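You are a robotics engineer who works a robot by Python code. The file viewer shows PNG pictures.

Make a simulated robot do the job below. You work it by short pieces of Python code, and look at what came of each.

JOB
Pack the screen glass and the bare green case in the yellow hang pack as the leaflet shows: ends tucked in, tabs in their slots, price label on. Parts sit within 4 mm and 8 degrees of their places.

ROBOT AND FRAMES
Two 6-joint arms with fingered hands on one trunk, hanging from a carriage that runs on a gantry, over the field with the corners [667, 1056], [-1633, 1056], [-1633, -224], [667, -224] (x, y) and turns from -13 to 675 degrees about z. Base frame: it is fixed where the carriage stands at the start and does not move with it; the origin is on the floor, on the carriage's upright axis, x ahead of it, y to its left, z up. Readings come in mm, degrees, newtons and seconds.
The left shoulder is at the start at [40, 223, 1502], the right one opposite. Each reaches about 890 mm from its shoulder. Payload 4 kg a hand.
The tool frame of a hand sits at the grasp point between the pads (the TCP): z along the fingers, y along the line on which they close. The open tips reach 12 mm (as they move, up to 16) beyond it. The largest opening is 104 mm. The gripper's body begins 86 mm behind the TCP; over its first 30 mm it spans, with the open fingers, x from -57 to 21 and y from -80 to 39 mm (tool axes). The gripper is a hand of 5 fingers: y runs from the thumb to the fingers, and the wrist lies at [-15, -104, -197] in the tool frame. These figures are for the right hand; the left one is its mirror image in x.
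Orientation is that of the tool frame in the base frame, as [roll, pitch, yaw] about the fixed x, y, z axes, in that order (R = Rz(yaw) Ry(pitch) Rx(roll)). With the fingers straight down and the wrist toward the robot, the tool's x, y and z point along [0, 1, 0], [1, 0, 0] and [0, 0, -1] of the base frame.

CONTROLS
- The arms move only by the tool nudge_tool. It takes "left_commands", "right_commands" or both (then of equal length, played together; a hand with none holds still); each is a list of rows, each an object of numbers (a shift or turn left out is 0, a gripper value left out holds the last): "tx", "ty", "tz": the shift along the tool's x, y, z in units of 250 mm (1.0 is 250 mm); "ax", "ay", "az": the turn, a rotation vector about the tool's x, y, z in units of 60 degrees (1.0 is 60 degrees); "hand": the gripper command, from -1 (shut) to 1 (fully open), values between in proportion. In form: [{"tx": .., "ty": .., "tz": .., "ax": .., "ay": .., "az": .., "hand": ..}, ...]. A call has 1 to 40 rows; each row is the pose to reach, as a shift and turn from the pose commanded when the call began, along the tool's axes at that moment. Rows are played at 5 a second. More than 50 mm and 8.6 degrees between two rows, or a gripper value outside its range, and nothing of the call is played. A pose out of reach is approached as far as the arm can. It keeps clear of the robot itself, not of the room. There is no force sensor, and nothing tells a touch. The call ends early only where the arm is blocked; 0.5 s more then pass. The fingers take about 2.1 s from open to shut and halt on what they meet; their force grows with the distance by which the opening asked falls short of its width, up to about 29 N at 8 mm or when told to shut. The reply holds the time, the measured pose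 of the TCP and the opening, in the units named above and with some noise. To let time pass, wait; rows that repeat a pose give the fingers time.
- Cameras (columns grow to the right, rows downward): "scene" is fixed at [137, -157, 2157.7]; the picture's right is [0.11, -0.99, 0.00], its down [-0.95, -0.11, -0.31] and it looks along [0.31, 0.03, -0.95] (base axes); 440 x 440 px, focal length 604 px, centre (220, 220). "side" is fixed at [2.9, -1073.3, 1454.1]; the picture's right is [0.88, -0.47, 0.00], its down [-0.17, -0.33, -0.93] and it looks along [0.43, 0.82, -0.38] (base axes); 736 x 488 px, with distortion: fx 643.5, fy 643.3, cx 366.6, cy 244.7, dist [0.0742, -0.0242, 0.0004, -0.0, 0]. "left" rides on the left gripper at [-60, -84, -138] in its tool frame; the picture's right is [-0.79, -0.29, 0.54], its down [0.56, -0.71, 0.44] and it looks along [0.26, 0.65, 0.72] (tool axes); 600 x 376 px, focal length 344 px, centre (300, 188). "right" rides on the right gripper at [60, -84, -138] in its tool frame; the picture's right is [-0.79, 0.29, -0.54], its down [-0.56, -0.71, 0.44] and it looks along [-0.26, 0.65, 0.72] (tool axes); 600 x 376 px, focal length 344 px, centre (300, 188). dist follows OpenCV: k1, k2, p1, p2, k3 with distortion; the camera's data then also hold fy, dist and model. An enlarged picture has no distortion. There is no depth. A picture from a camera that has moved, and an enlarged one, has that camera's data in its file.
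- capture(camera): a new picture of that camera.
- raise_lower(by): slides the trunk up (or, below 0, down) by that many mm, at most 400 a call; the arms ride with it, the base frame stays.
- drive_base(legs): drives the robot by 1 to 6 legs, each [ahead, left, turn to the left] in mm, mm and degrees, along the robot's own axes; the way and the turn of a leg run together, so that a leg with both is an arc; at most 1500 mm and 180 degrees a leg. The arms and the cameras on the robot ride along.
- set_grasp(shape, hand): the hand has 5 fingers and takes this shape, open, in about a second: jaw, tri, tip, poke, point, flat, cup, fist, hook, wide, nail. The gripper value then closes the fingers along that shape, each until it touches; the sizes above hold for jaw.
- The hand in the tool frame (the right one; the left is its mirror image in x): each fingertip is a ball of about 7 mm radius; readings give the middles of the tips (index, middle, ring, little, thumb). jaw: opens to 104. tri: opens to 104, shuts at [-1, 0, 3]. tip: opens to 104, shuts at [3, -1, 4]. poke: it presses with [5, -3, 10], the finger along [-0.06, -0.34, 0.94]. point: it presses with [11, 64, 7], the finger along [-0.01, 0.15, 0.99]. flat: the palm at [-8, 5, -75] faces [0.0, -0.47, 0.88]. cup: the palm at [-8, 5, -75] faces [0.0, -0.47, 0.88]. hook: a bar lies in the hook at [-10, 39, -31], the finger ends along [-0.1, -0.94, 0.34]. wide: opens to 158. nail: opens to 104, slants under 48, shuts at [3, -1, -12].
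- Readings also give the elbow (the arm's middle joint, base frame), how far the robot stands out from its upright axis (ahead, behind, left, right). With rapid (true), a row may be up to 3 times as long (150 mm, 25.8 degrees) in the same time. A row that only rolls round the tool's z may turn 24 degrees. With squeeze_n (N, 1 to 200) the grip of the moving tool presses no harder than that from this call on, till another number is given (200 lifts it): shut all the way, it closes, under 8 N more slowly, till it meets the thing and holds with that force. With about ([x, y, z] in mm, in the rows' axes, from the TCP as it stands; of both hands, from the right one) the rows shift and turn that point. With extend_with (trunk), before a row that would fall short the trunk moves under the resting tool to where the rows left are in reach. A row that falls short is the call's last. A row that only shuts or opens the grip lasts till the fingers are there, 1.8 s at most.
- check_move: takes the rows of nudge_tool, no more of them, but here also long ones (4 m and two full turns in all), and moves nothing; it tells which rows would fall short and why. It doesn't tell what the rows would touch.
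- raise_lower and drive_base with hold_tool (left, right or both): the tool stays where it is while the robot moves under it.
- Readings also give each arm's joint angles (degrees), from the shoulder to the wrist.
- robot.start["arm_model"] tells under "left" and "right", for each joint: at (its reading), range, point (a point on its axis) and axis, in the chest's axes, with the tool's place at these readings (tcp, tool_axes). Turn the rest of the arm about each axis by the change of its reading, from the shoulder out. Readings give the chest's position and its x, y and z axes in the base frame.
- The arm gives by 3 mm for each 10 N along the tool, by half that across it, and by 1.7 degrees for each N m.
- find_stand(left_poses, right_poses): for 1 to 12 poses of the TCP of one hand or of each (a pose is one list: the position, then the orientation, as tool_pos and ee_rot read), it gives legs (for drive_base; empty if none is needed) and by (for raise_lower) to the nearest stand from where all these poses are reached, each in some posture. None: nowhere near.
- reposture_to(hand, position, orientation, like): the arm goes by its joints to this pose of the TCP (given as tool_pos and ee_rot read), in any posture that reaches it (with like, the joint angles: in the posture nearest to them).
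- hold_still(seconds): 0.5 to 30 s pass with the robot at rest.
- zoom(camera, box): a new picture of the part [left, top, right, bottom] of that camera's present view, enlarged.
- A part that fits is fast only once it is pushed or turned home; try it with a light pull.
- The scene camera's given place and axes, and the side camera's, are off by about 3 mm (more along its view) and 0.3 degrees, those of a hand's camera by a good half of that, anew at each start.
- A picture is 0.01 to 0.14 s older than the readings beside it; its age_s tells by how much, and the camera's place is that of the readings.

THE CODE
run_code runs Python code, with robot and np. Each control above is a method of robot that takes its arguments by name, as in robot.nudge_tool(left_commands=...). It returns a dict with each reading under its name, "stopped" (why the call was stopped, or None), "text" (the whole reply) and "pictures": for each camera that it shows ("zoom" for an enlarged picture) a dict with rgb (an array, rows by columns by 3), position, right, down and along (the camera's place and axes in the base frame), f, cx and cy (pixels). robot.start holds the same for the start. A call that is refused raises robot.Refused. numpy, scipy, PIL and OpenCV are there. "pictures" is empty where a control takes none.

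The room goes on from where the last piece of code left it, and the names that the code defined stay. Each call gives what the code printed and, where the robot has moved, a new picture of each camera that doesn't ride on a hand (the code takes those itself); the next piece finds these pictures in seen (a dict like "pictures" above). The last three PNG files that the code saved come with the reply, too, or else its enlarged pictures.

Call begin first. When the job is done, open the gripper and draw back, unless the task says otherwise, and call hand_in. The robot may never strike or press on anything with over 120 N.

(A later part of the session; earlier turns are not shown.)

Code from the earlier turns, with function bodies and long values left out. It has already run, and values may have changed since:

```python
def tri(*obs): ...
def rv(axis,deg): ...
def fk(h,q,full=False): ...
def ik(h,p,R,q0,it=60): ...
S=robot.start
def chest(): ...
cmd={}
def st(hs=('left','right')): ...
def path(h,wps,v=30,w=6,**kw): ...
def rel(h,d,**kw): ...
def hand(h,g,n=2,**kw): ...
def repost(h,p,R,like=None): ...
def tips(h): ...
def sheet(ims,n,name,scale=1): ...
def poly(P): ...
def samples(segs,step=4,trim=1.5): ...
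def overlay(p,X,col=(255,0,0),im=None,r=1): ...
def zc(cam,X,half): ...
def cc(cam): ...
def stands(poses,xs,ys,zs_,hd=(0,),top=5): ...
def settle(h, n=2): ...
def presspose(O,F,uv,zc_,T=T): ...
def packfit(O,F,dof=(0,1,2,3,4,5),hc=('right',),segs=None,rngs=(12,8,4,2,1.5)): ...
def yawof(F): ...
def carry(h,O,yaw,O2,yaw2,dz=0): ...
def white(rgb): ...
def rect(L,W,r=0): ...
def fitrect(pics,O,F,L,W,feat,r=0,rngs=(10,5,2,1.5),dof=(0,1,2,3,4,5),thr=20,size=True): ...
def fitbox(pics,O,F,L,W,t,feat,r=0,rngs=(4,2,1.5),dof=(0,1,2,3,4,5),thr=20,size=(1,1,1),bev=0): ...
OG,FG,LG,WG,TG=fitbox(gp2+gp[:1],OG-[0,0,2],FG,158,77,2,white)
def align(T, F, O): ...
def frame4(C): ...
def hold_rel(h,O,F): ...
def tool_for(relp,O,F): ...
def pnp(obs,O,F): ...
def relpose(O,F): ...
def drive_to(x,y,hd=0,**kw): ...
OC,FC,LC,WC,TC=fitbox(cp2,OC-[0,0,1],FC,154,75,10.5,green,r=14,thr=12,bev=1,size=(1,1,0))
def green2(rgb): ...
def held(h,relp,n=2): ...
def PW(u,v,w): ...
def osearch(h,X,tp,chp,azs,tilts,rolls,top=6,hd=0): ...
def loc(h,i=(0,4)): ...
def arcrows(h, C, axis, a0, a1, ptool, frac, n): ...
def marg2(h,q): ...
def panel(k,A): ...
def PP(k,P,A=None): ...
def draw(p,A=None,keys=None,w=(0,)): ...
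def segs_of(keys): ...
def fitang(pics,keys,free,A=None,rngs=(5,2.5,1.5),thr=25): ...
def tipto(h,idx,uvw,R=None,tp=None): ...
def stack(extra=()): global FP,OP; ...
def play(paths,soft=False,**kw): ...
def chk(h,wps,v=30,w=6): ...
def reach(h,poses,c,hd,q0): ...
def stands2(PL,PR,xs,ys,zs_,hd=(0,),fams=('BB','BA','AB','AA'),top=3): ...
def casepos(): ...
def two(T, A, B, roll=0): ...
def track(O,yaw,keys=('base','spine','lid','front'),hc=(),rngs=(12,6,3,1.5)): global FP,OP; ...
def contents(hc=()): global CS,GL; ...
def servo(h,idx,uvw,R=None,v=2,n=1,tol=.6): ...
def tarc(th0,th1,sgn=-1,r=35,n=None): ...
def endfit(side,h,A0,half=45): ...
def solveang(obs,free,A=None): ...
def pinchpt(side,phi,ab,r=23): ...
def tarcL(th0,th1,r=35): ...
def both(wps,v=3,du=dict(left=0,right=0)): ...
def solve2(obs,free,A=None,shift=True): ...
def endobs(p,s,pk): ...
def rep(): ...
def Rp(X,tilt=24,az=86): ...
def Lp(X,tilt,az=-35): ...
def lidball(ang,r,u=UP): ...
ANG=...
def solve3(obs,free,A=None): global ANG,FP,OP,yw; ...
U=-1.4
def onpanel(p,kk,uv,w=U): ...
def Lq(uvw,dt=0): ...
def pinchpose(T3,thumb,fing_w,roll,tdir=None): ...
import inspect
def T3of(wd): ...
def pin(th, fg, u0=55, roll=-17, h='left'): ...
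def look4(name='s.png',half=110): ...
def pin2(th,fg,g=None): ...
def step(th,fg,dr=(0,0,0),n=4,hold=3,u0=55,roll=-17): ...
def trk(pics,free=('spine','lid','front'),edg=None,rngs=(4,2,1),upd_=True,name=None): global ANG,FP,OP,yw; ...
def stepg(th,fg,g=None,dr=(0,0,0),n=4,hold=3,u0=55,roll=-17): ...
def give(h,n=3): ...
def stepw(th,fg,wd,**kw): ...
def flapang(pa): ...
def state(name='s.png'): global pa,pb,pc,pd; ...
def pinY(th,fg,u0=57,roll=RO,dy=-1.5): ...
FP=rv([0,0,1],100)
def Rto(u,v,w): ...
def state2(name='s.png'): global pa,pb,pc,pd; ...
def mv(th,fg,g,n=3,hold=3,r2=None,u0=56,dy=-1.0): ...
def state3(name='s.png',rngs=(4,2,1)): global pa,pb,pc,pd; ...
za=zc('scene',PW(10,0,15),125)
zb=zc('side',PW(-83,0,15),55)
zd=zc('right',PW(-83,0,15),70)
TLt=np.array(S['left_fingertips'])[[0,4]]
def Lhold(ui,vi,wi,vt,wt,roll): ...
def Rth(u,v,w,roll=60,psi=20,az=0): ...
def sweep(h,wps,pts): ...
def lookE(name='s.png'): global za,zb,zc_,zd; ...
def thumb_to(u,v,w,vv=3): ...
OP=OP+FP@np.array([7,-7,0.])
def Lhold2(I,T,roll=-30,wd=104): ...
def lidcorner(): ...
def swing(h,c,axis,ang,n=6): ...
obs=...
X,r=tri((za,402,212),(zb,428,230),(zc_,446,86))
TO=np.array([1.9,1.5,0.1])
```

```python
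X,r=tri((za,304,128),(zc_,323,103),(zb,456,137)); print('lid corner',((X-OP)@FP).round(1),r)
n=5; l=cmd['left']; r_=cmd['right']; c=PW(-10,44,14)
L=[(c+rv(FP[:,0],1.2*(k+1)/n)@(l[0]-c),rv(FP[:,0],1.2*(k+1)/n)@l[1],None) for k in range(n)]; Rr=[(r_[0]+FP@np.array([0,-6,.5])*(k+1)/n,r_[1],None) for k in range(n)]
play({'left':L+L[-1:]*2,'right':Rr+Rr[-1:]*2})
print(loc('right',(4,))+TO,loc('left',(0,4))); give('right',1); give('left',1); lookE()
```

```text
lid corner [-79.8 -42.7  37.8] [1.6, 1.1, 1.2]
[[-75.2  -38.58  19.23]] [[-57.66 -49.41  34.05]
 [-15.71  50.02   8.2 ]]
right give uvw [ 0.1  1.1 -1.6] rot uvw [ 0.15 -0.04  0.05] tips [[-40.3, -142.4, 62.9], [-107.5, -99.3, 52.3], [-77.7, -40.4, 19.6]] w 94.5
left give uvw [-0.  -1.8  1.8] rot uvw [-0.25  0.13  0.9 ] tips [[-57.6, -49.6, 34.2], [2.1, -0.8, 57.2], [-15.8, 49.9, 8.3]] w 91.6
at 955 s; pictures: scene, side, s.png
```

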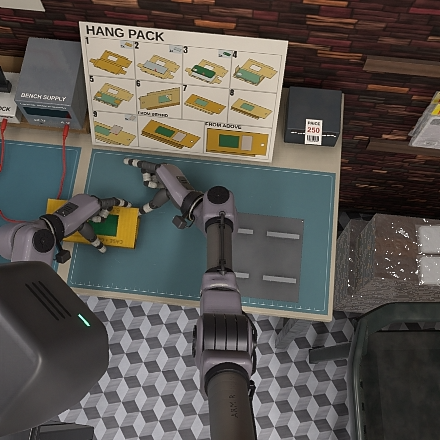

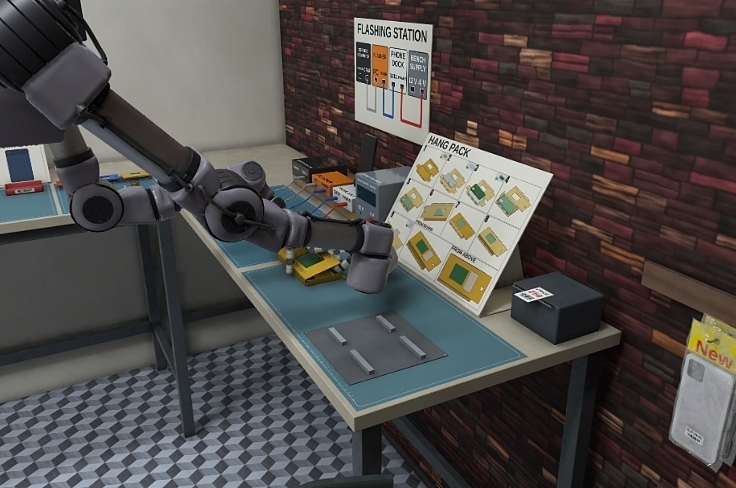

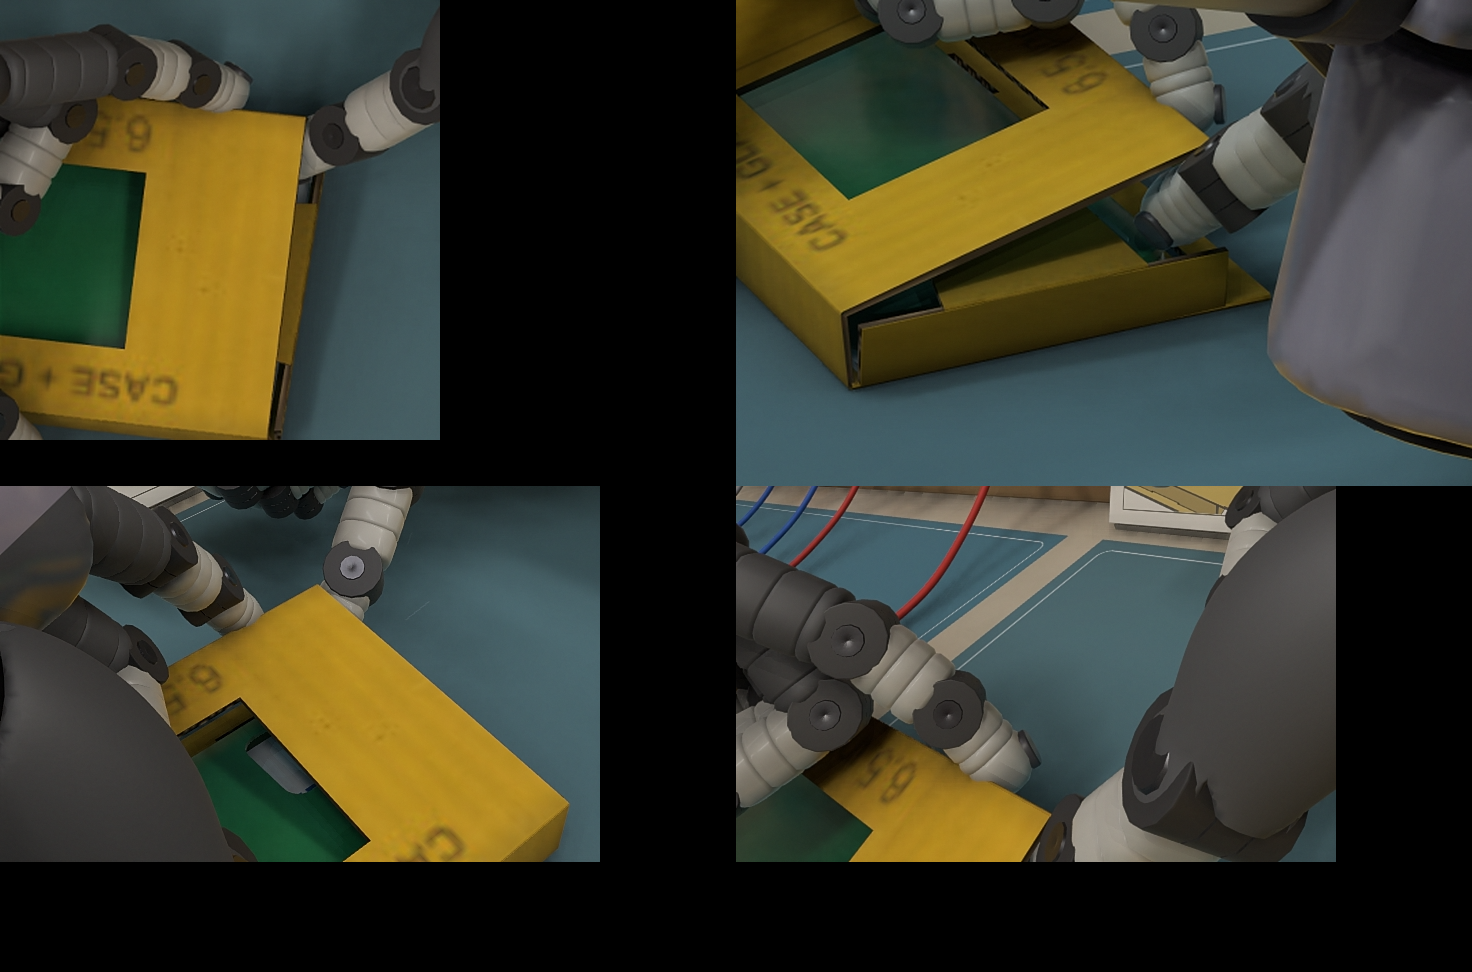

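```python
rel('right',FP@np.array([0.5,-6,0.5]),v=1.2); hand('right',1,2)
print(loc('right',(4,))+TO,loc('left',(0,4))); give('right',1); give('left',1); lookE()
```

```text
[[-73.49 -42.87  20.12]] [[-56.95 -52.98  34.51]
 [-14.89  48.55   7.61]]
right give uvw [ 1.2  2.  -1. ] rot uvw [ 0.11 -0.08 -0.03] tips [[-38.8, -147.5, 64.0], [-105.9, -104.3, 53.4], [-75.7, -44.5, 20.2]] w 94.0
left give uvw [ 1.  -3.2  1.4] rot uvw [-0.46  0.11  0.99] tips [[-56.6, -53.0, 34.8], [3.1, -2.0, 56.8], [-14.8, 48.6, 7.7]] w 91.7
at 961 s; pictures: scene, side, s.png
```

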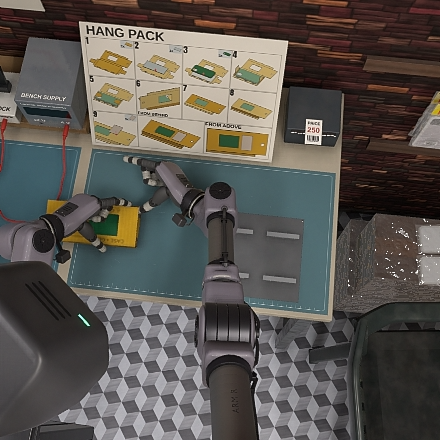

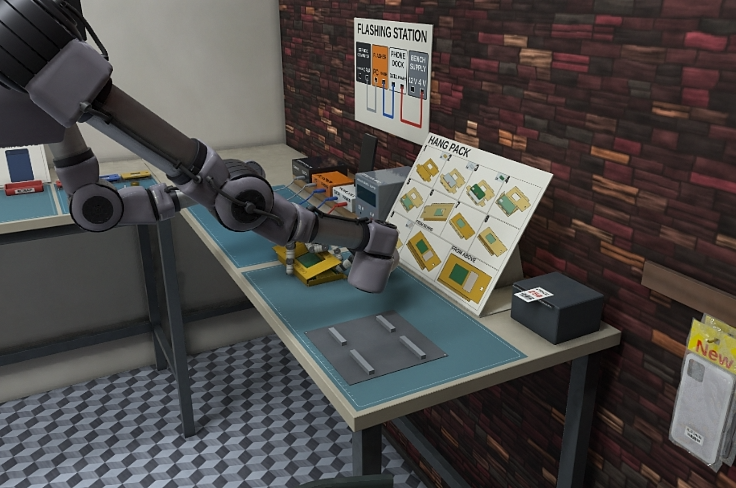

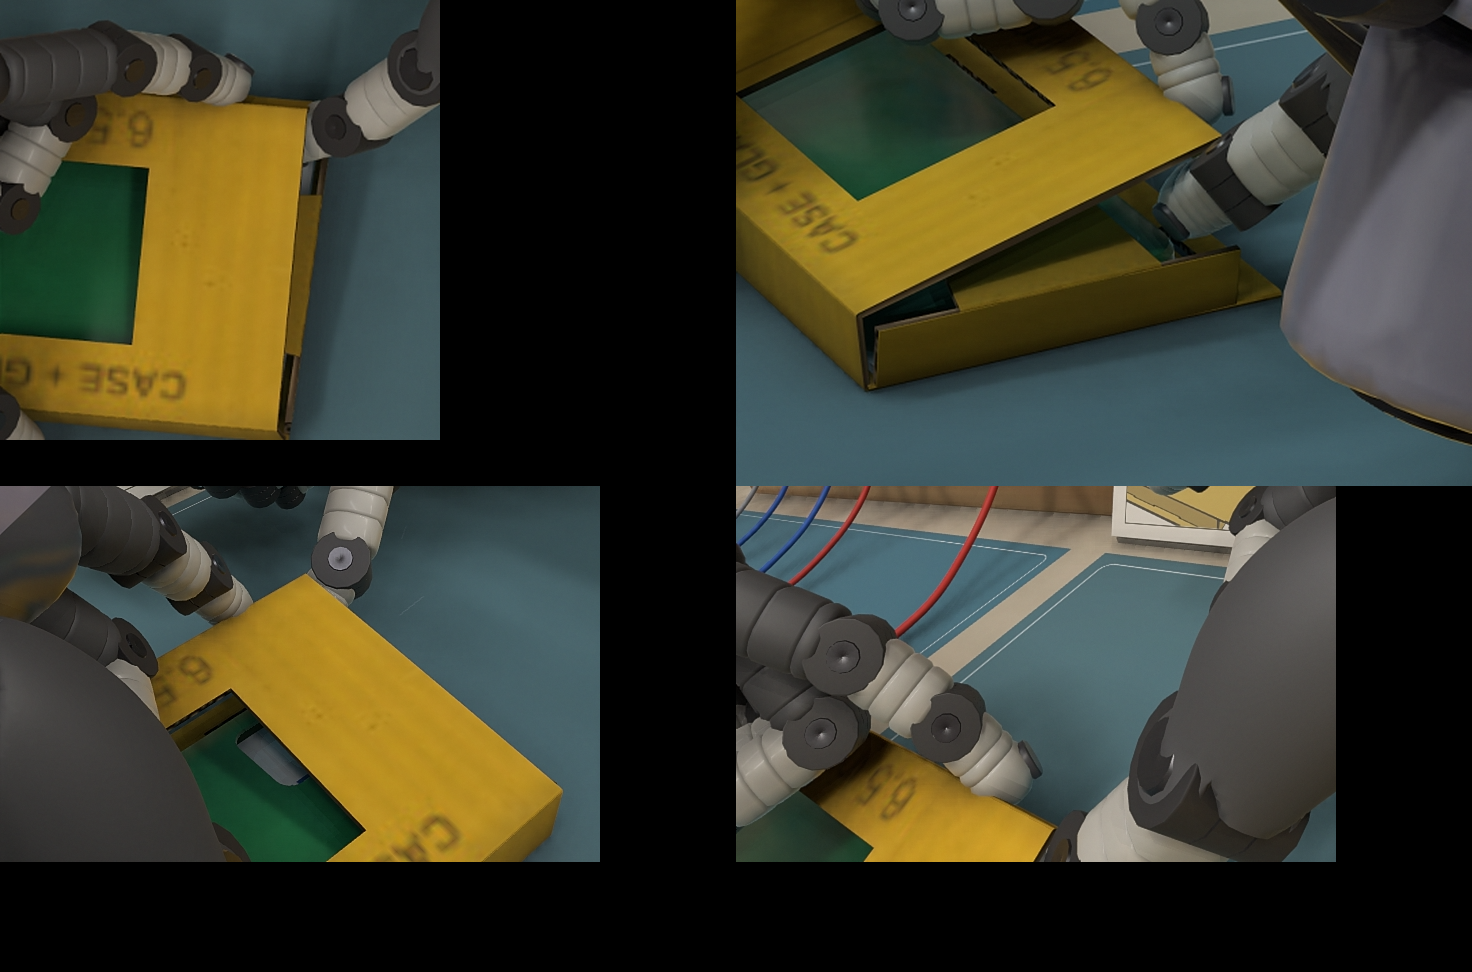

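```python
rel('right',FP@np.array([0,-3,0.3]),v=1); hand('right',1,8)
z1=zc('scene',PW(-75,-50,30),22)
rel('right',FP@np.array([-1.5,19,-1]),v=2.5); hand('right',1,3)
print(loc('right',(4,))+TO,loc('left',(0,4)))
z2=zc('scene',PW(-75,-50,30),22); lookE(); sheet([z1['rgb'],z2['rgb']],2,'a.png')
```

```text
[[-74.81 -33.63  21.35]] [[-57.53 -47.87  34.06]
 [-12.93  51.03   7.85]]
at 969 s; pictures: scene, side, s.png, a.png
```

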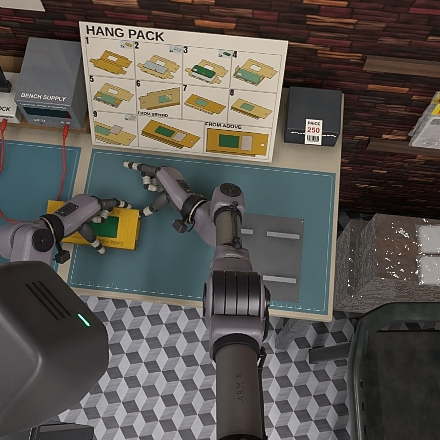

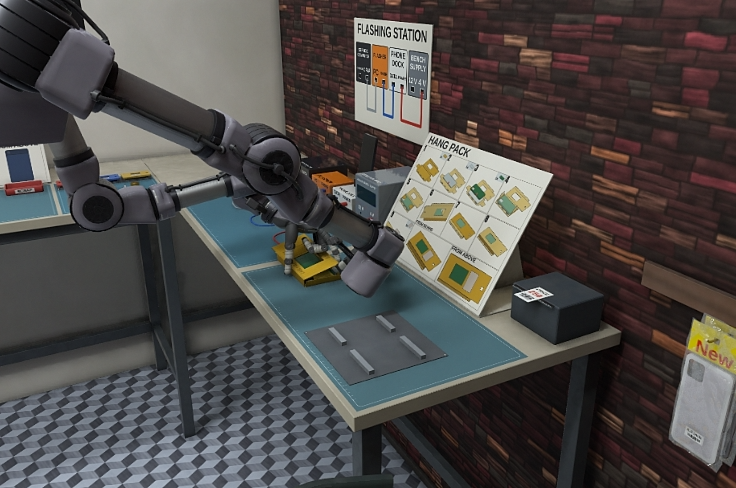

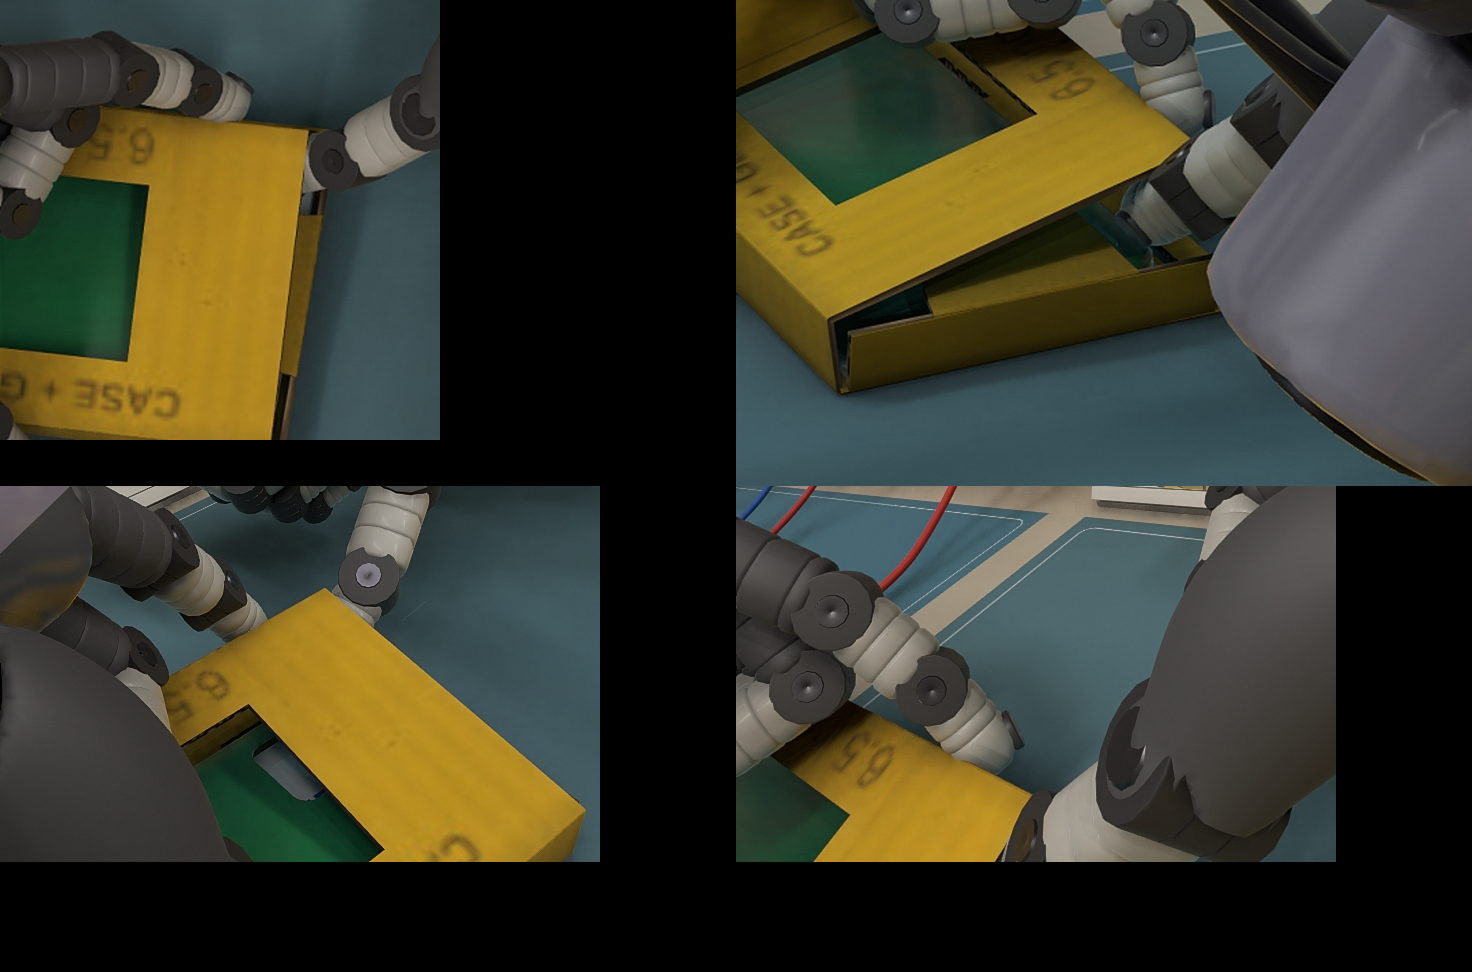

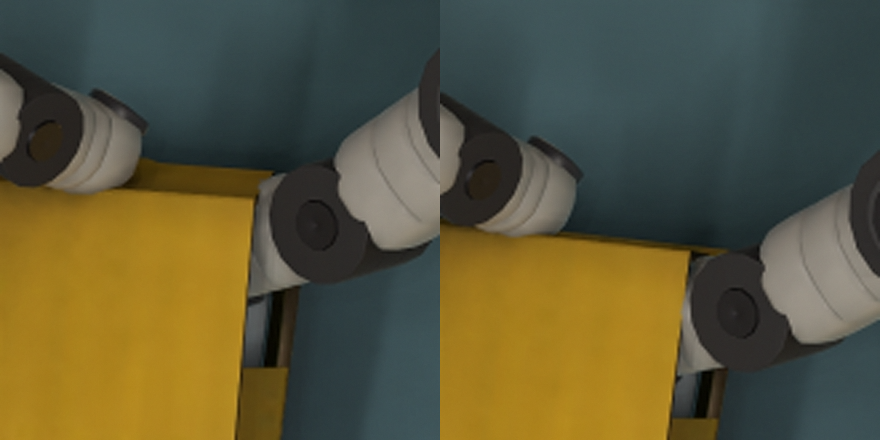

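```python
st('right'); print(S['right_elbow'],S['chest position'])
rel('right',FP@np.array([-2,4,0]),v=2); rel('right',FP@np.array([-14,0,4]),v=3); rel('right',FP@np.array([-20,10,15]),v=6); st('right')
lookE()
```

```text
right t 969.0 p [587.5  94.1 902.1] rpy [148.8 -54.4 130.2] w 91.8 err [ 1.36 -0.51 -0.51] [ 0.16 -0.29  0.08] q [ 52.  -7.   0.   2.  98. -51. -69.]
[310.2, -150.1, 1209.9] [-16.1, 35.4, 1391.6]
FELL SHORT ['right hand out of reach, approached as far as the arm can: row 2 (row 2: joint 3 at its end (1 is at the shoulder); short by 3.0 mm and 0.0 degrees)']
Traceback (most recent call last):
  File "code176", line 3, in <module>
    rel('right',FP@np.array([-2,4,0]),v=2); rel('right',FP@np.array([-14,0,4]),v=3); rel('right',FP@np.array([-20,10,15]),v=6); st('right')
    ~~~^^^^^^^^^^^^^^^^^^^^^^^^^^^^^^^^^^^
  File "code6", line 102, in rel
    def rel(h,d,**kw): return go(h,cmd[h][0]+np.array(d,float),**kw)
                              ~~^^^^^^^^^^^^^^^^^^^^^^^^^^^^^^^^^^^^
  File "code6", line 100, in go
    def go(h,p=None,R=None,g=None,v=30,w=6,**kw): return play({h:dense(h,[(p,R,g)],v,w)},**kw)
                                                         ~~~~^^^^^^^^^^^^^^^^^^^^^^^^^^^^^^^^^
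  File "code61", line 5, in play
    if not ok and not soft: raise RuntimeError('move fell short')
                            ^^^^^^^^^^^^^^^^^^^^^^^^^^^^^^^^^^^^^
RuntimeError: move fell short
at 972 s; pictures: scene, side
```

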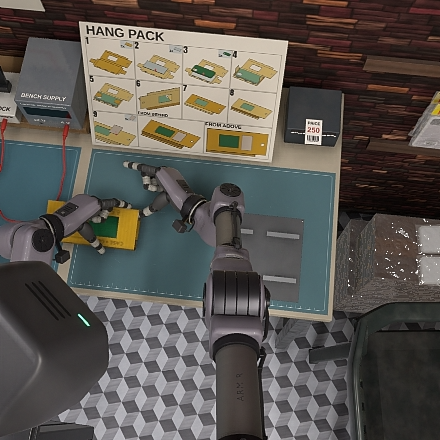

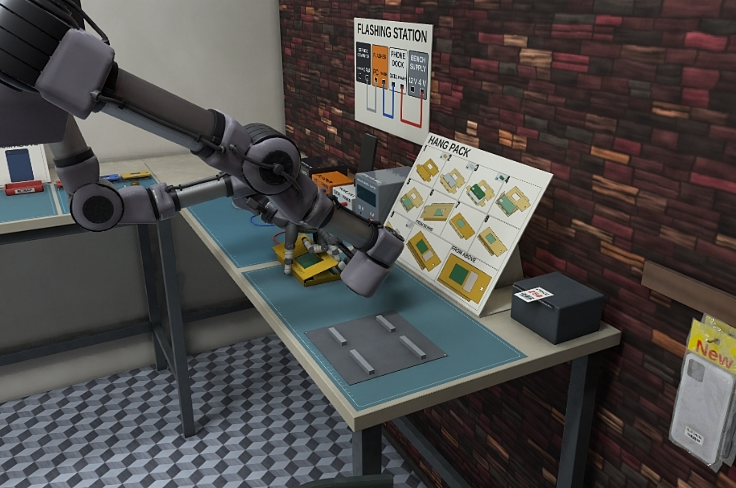

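```python
st('right'); print(loc('right',(4,))+TO)
c,C=chest(); q0=np.array(S['right_joint angles']); p0,R0=cmd['right']; th=tips('right')[4]
def cand(d,yaw):
    Q=rv([0,0,1],yaw); return th+FP@np.array(d,float)+Q@(p0-th),Q@R0
for d,yaw in (((-3,2,0),1.0),((-3,2,0),1.5),((-10,3,1),1.5),((-10,3,1),2),((-20,3,4),2),((-20,3,4),3),((-35,3,20),6),((-35,3,20),7),((-45,3,50),12),((-45,3,50),14)):
    p,R=cand(d,yaw); q,ok=ik('right',C.T@(p-c),C.T@R,q0.copy(),60); print(d,yaw,ok,q.round(1))
```

```text
right t 971.8 p [587.3  94.5 901.9] rpy [148.8 -54.4 130.2] w 91.2 err [0. 0. 0.] [0. 0. 0.] q [ 52.  -7.   0.   2.  98. -51. -69.]
[[-74.54 -35.26  21.62]]
(-3, 2, 0) 1.0 False [ 52.7  -6.7   0.    2.   97.6 -51.8 -68.8]
(-3, 2, 0) 1.5 True [ 52.3  -6.7   0.    2.9  96.6 -52.1 -67.8]
(-10, 3, 1) 1.5 False [ 53.4  -6.1   0.    2.   97.7 -52.9 -69.3]
(-10, 3, 1) 2 False [ 52.9  -6.1   0.    2.   96.7 -53.2 -68.2]
(-20, 3, 4) 2 False [ 55.   -5.1   0.    2.   98.2 -54.4 -70.4]
(-20, 3, 4) 3 False [ 53.7  -5.3   0.    2.   96.1 -54.8 -68. ]
(-35, 3, 20) 6 False [ 58.4  -4.    0.    2.   95.4 -58.7 -69.4]
(-35, 3, 20) 7 False [ 56.6  -4.2   0.    2.   93.3 -59.1 -66.5]
(-45, 3, 50) 12 False [ 170.   -16.3    0.     2.    72.3  -95.8 -172. ]
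(-45, 3, 50) 14 False [ 60.3  -3.9   0.    2.   88.  -65.2 -62.9]
at 972 s; pictures: none, as the robot has not moved
```

```python
wps=[]; q=q0.copy()
for d in ((-1,2,0),(-4,3,0),(-10,3,1),(-18,3,3),(-28,3,7),(-38,3,14)):
    for yaw in np.arange(0,20,.25):
        p,R=cand(d,yaw); q2,ok=ik('right',C.T@(p-c),C.T@R,np.r_[q[:3],5,q[4:]],60)
        if ok and 5.5<q2[3]<12: wps.append((p,R)); q=q2; print(d,yaw,q.round(1)); break
    else: print('none',d)
if len(wps)==6:
    path('right',wps,v=3,w=1); st('right'); print(loc('right',(0,4)))
```

```text
(-1, 2, 0) 2.5 [ 50.9  -7.1   0.    6.2  94.4 -52.4 -65.3]
(-4, 3, 0) 3.0 [ 51.   -6.8   0.    6.1  94.  -53.1 -65.2]
(-10, 3, 1) 3.5 [ 51.3  -6.3   0.    5.8  93.8 -54.  -65.1]
(-18, 3, 3) 4.5 [ 51.6  -5.7   0.    5.9  93.  -55.5 -64.4]
(-28, 3, 7) 6.0 [ 52.   -4.9   0.    6.1  91.8 -57.5 -63.5]
(-38, 3, 14) 8.0 [ 53.1  -4.1   0.    5.6  90.5 -59.9 -62.6]
right t 977.6 p [581.1  62.1 916.6] rpy [148.9 -54.4 137.9] w 99.3 err [ 0.39 -1.54  0.7 ] [-0.04  0.04 -0.22] q [ 53.  -4.   0.   5.  91. -60. -63.]
[[ -67.87 -126.24   78.61]
 [-118.26  -30.21   33.51]]
at 978 s; pictures: scene, side
```

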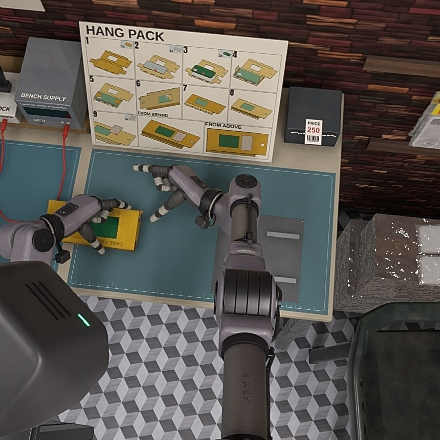

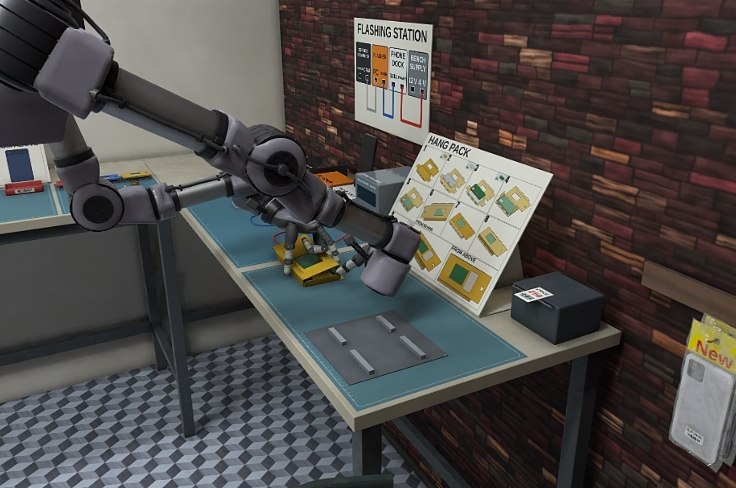

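```python
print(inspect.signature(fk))
q0=np.array(S['right_joint angles']); pT=cmd['right'][0]+[-20,-20,35]; RT=cmd['right'][1]
qT,ok=ik('right',C.T@(pT-c),C.T@RT,np.array([27,-6,0,57,74,-55,-32.]),60); print(ok,qT.round(0))
T5=np.array(S['right_fingertips']+[[-57,-80,-86]]); mn=[]
for t in np.linspace(0,1,6):
    o=fk('right',q0+(qT-q0)*t); p,R=c+C@o[0],C@o[1]; W=(T5@R.T+p-OP)@FP; print(W[[0,4,5]].round(0).tolist())
```

```text
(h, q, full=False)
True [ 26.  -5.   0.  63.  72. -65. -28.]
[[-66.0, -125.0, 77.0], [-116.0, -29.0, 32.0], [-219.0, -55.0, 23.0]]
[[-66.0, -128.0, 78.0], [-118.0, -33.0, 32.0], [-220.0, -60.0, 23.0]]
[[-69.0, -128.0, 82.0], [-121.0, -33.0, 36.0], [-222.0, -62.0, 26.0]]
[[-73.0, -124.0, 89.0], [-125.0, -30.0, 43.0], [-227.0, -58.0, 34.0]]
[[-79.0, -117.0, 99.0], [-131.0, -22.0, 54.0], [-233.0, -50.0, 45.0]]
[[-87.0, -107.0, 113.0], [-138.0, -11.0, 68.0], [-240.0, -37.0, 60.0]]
at 978 s; pictures: none, as the robot has not moved
```

```python
r=repost('right',pT,RT,like=qT); print(r['stopped']); st('right')
lookE(); ze=zc('side',PW(-83,-42,22),22); zf=zc('right',PW(-83,-42,22),25); sheet([ze['rgb'],zf['rgb']],2,'a.png')
```

```text
None
right t 979.6 p [561.1  44.1 950.1] rpy [148.8 -54.3 138.4] w 99.3 err [ 0.39  0.46 -0.8 ] [-0.07 -0.07  0.2 ] q [ 26.  -5.   0.  63.  72. -66. -28.]
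at 980 s; pictures: scene, side, s.png, a.png
```

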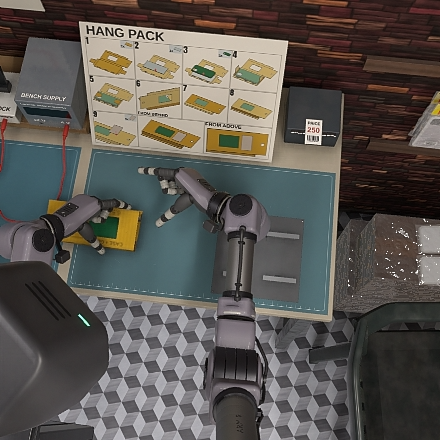

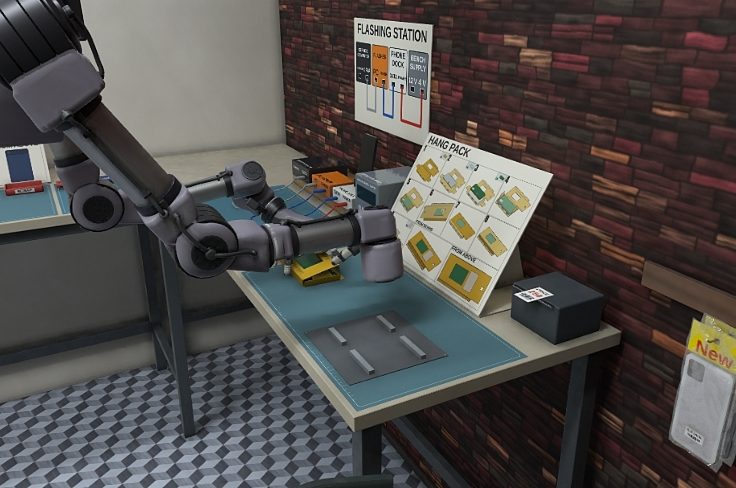

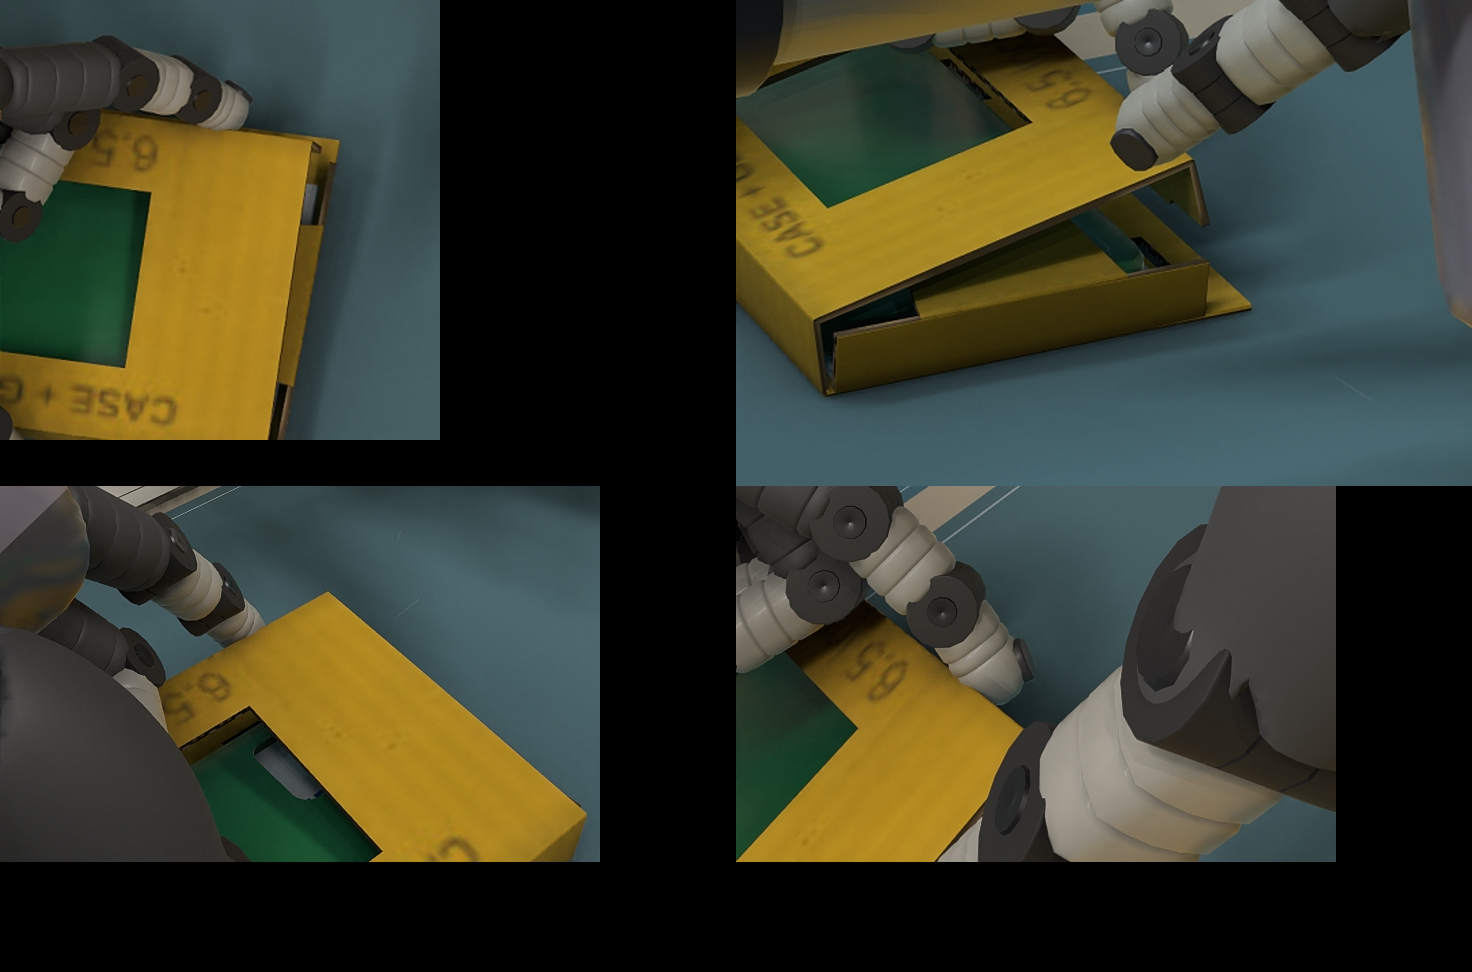

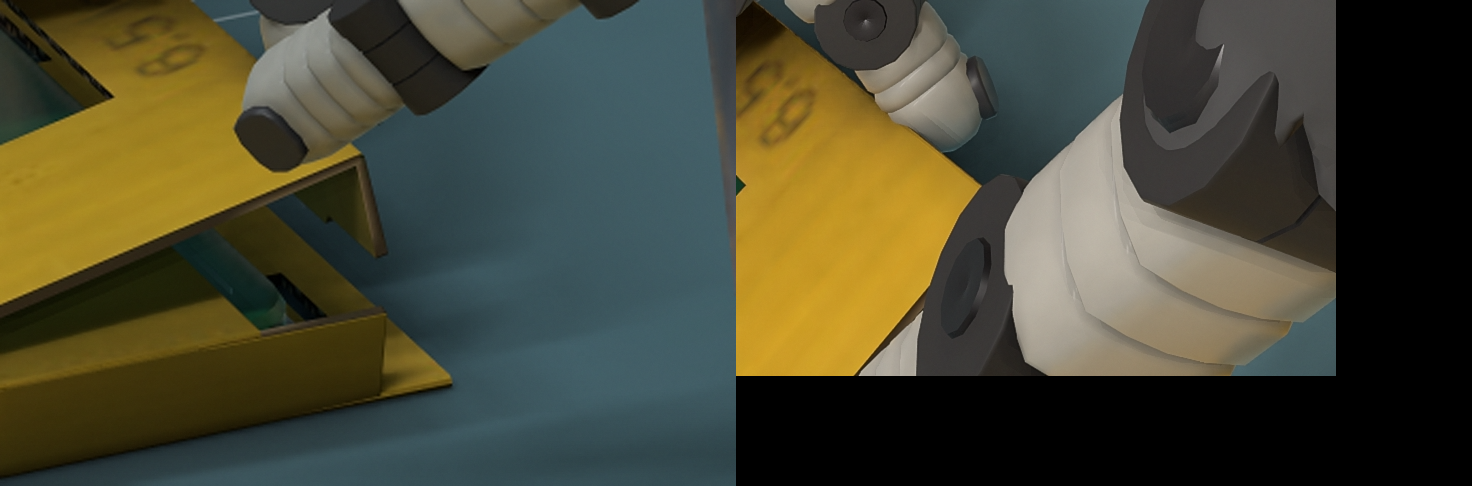

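```python
ANG['front']=92
obs=[(za,'lid',[-83,145.6,U],(312,141)),(za,'lid',[-41.1,126.4,U],(151,192)),(za,'lid',[-41.1,78.65,U],(125,367)),(za,'base',[-83.6,-51.85,0],(339,141)),(za,'front',[-83,160.65,U],(322,147)),
(zb,'spine',[-83,59.4,U],(78,323)),(zb,'spine',[-83,42.9,U],(90,395)),(zb,'base',[-83.6,-51.85,0],(515,307)),(zb,'lid',[-41.1,78.65,U],(92,207)),(zb,'lid',[-41.1,126.4,U],(296,122)),(ze,'lid',[-83,145.6,U],(362,154)),(ze,'front',[-83,160.65,U],(387,254)),(zc_,'lid',[-83,145.6,U],(329,106)),(ze,'wallN',[-97.3,-41.35,U],(386,315)),(zb,'wallN',[-97.3,41.35,U],(101,337))]
solve3(obs,['spine','lid','front','wallN'])
print('hinge',((PP('lid',[[0,145.6,-.7]])-OP)@FP).round(1),'tab',((PP('front',[[0,162.9,-.7]])-OP)@FP).round(1),loc('left',(0,4)))
```

```text
[502.23 160.34 863.4 ] 88.9 {'spine': 85.3, 'lid': 82.0, 'front': 92.9, 'wallN': 83.5} res [0.1 0.5 0.3 0.1 0.2 0.3 0.3 0.3 0.1 0.1 0.3 0.3 2.5 0.2 0.1]
hinge [[ -0.  -39.8  34.7]] tab [[  0.  -42.8  17.6]] [[-57.6  -46.48  32.94]
 [-12.98  53.89   7.51]]
at 980 s; pictures: none, as the robot has not moved
```

```python
hand('left',1,5); print(loc('left',(0,4)))
rel('left',FP@np.array([0,0,12]),v=3)
Rl2=rv(FP[:,0],12)@cmd['left'][1]
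def Lidx(u,v,w,R=None):
    R=Rl2 if R is None else R; return PW(u,v,w)-R@TLt[0],R
p,R=Lidx(-52,-32,22); print(((np.array(S['left_fingertips'])@R.T+p-OP)@FP).round(0))
wp=[Lidx(-52,-29,46),Lidx(-52,-30,36),Lidx(-52,-31.5,27)]
print(chk('left',wp+[Lidx(-52,-32,19)]))
path('left',wp[:1],v=5,w=3); print(loc('left',(0,4))); LO=loc('left',(0,))[0]-[-52,-29,46]
path('left',[(p-FP@LO,R) for p,R in wp[1:]],v=2.5); hand('left',1,1); print(loc('left',(0,4)))
def lookS(name='s.png'):
    global za,zb,ze,zd
    za=zc('scene',PW(-60,-20,10),50); zb=zc('side',PW(-83,0,10),50); ze=zc('side',PW(-83,-42,8),18); zd=zc('right',PW(-83,-30,10),40)
    sheet([za['rgb'],zb['rgb'],zd['rgb'],ze['rgb']],2,name)
lookS()
```

```text
[[-59.88 -48.11  32.69]
 [-11.96  55.51   6.83]]
[[-52. -32.  22.]
 [ 11.  11.  53.]
 [ 28.   9.  52.]
 [ 46.   4.  49.]
 [ -3.  74.  18.]]
left margin 7.7 end q [  9.  -3.   0.  91.  37. -72. -12.]
True
[[-53.55 -29.41  44.48]
 [ -4.93  76.63  40.84]]
[[-50.2  -30.2   28.4 ]
 [ -1.98  76.21  24.35]]
at 991 s; pictures: scene, side, s.png
```

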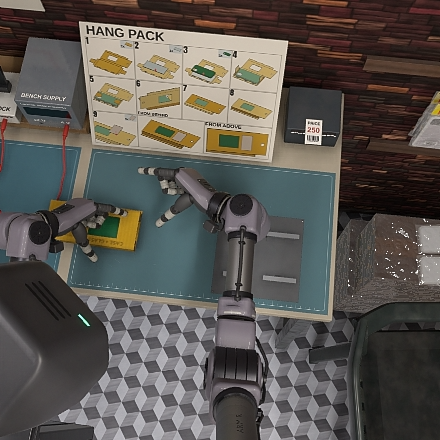

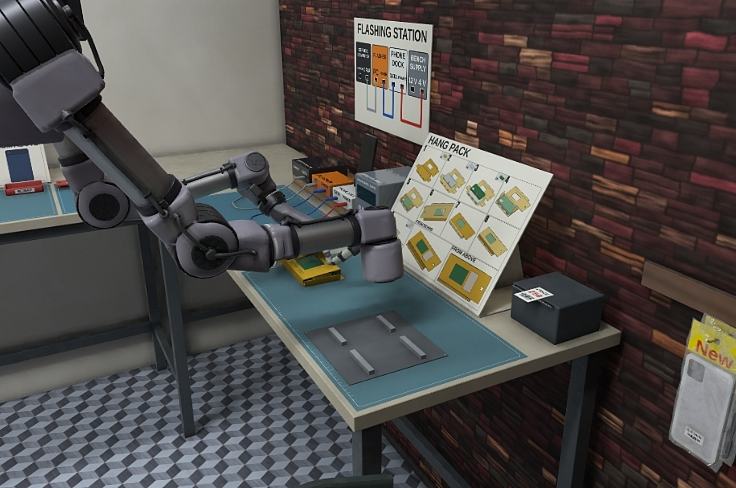

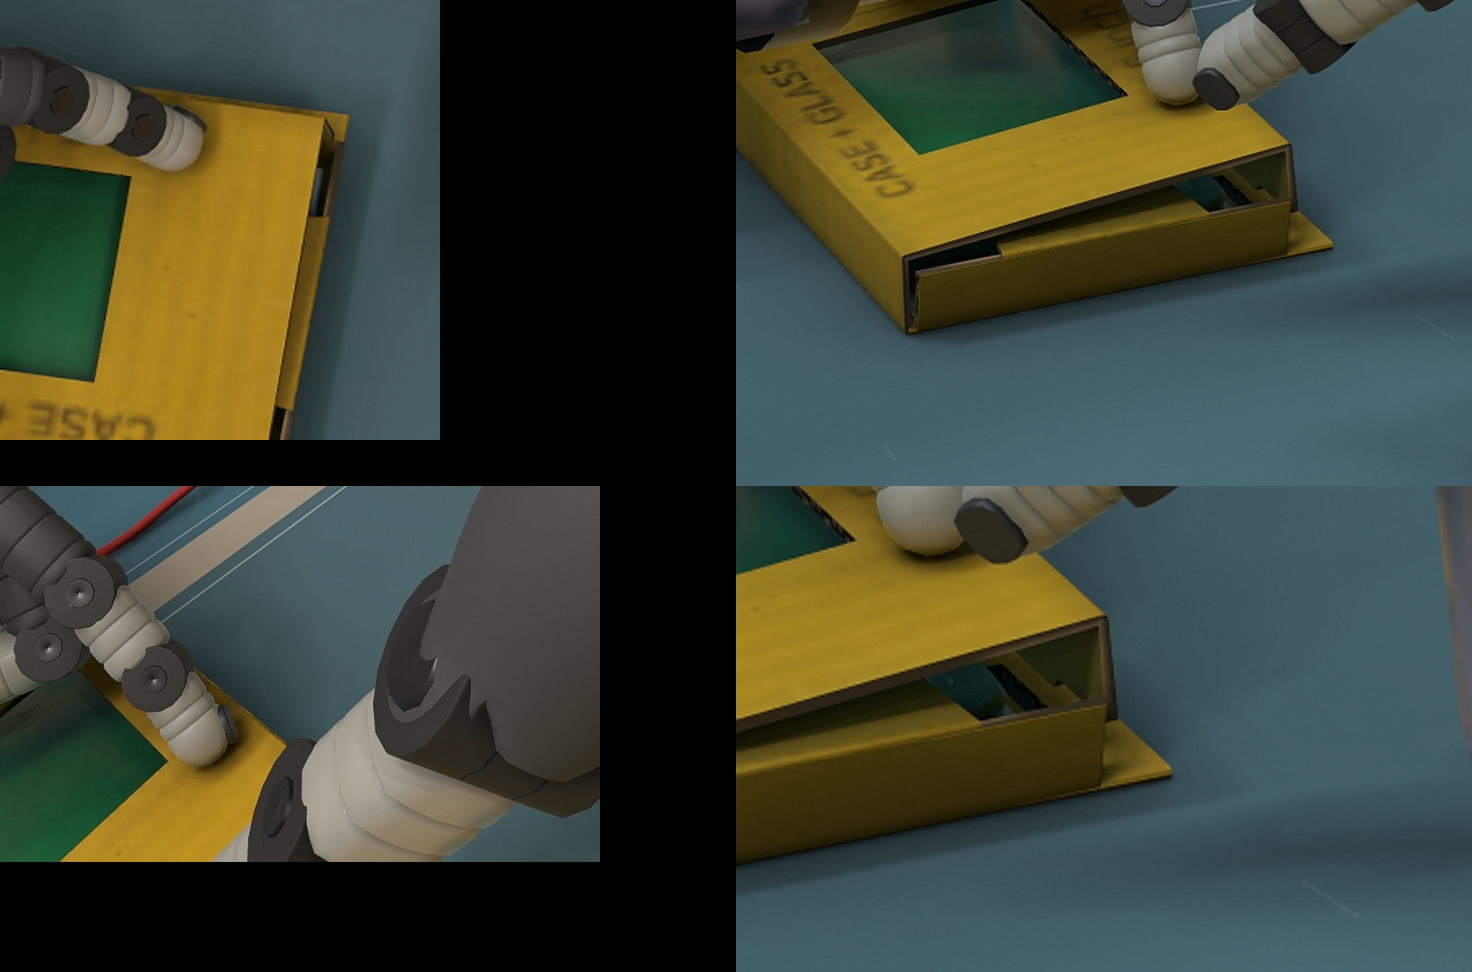

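```python
print(WC,LG,WG,TG)
obs=[(za,'lid',[-83,145.6,U],(324,118)),(za,'lid',[-41.1,126.4,U],(131,176)),(za,'lid',[-41.1,78.65,U],(94,381)),(za,'base',[-83.6,-51.85,0],(349,115)),
(zb,'spine',[-83,59.4,U],(167,257)),(zb,'spine',[-83,42.9,U],(171,334)),(ze,'base',[-83.6,-51.85,0],(435,284)),(zb,'lid',[-41.1,78.65,U],(183,155)),(zb,'lid',[-41.1,126.4,U],(392,95)),(ze,'lid',[-83,145.6,U],(371,130)),(ze,'front',[-83,160.65,U],(382,232)),(ze,'wallN',[-97.3,-41.35,U],(369,218)),(zb,'wallN',[-97.3,41.35,U],(183,276))]
solve3(obs,['spine','lid','front','wallN'])
print('hinge',((PP('lid',[[0,145.6,-.7]])-OP)@FP).round(1),'tab',((PP('front',[[0,162.9,-.7]])-OP)@FP).round(1))
LCs=161.;
def outl(p,L,W,r,w,col,im=None):
    P,N=samples(rect(L,W,r),1.5); return overlay(p,OP+(P+[0,0,w])@FP.T,col,im,r=.8)
ims=[]
for cam,X,hf in (('side',PW(-78,-33,10),14),('side',PW(-80,35,10),14),('scene',PW(-78,-30,10),18),('scene',PW(-80,33,10),18)):
    p=zc(cam,X,hf); im=outl(p,LCs,WC,14,10.5,(255,0,0)); im=outl(p,158,77.4,0,2.4,(0,128,255),im); ims.append(im)
sheet([ims[0],ims[2],ims[1],ims[3]],2,'s.png')
```

```text
74.34420027192306 157.38054301852708 76.79449412371771 6.738944948844249
[502.33 160.27 863.4 ] 88.7 {'spine': 90.2, 'lid': 84.4, 'front': 93.0, 'wallN': 84.2} res [0.2 0.4 0.3 0.3 0.4 0.4 0.1 0.2 0.1 0.2 0.1 0.2 0.2]
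hinge [[  0. -43.  24.]] tab [[ -0.  -43.7   6.7]]
at 993 s; pictures: s.png
```

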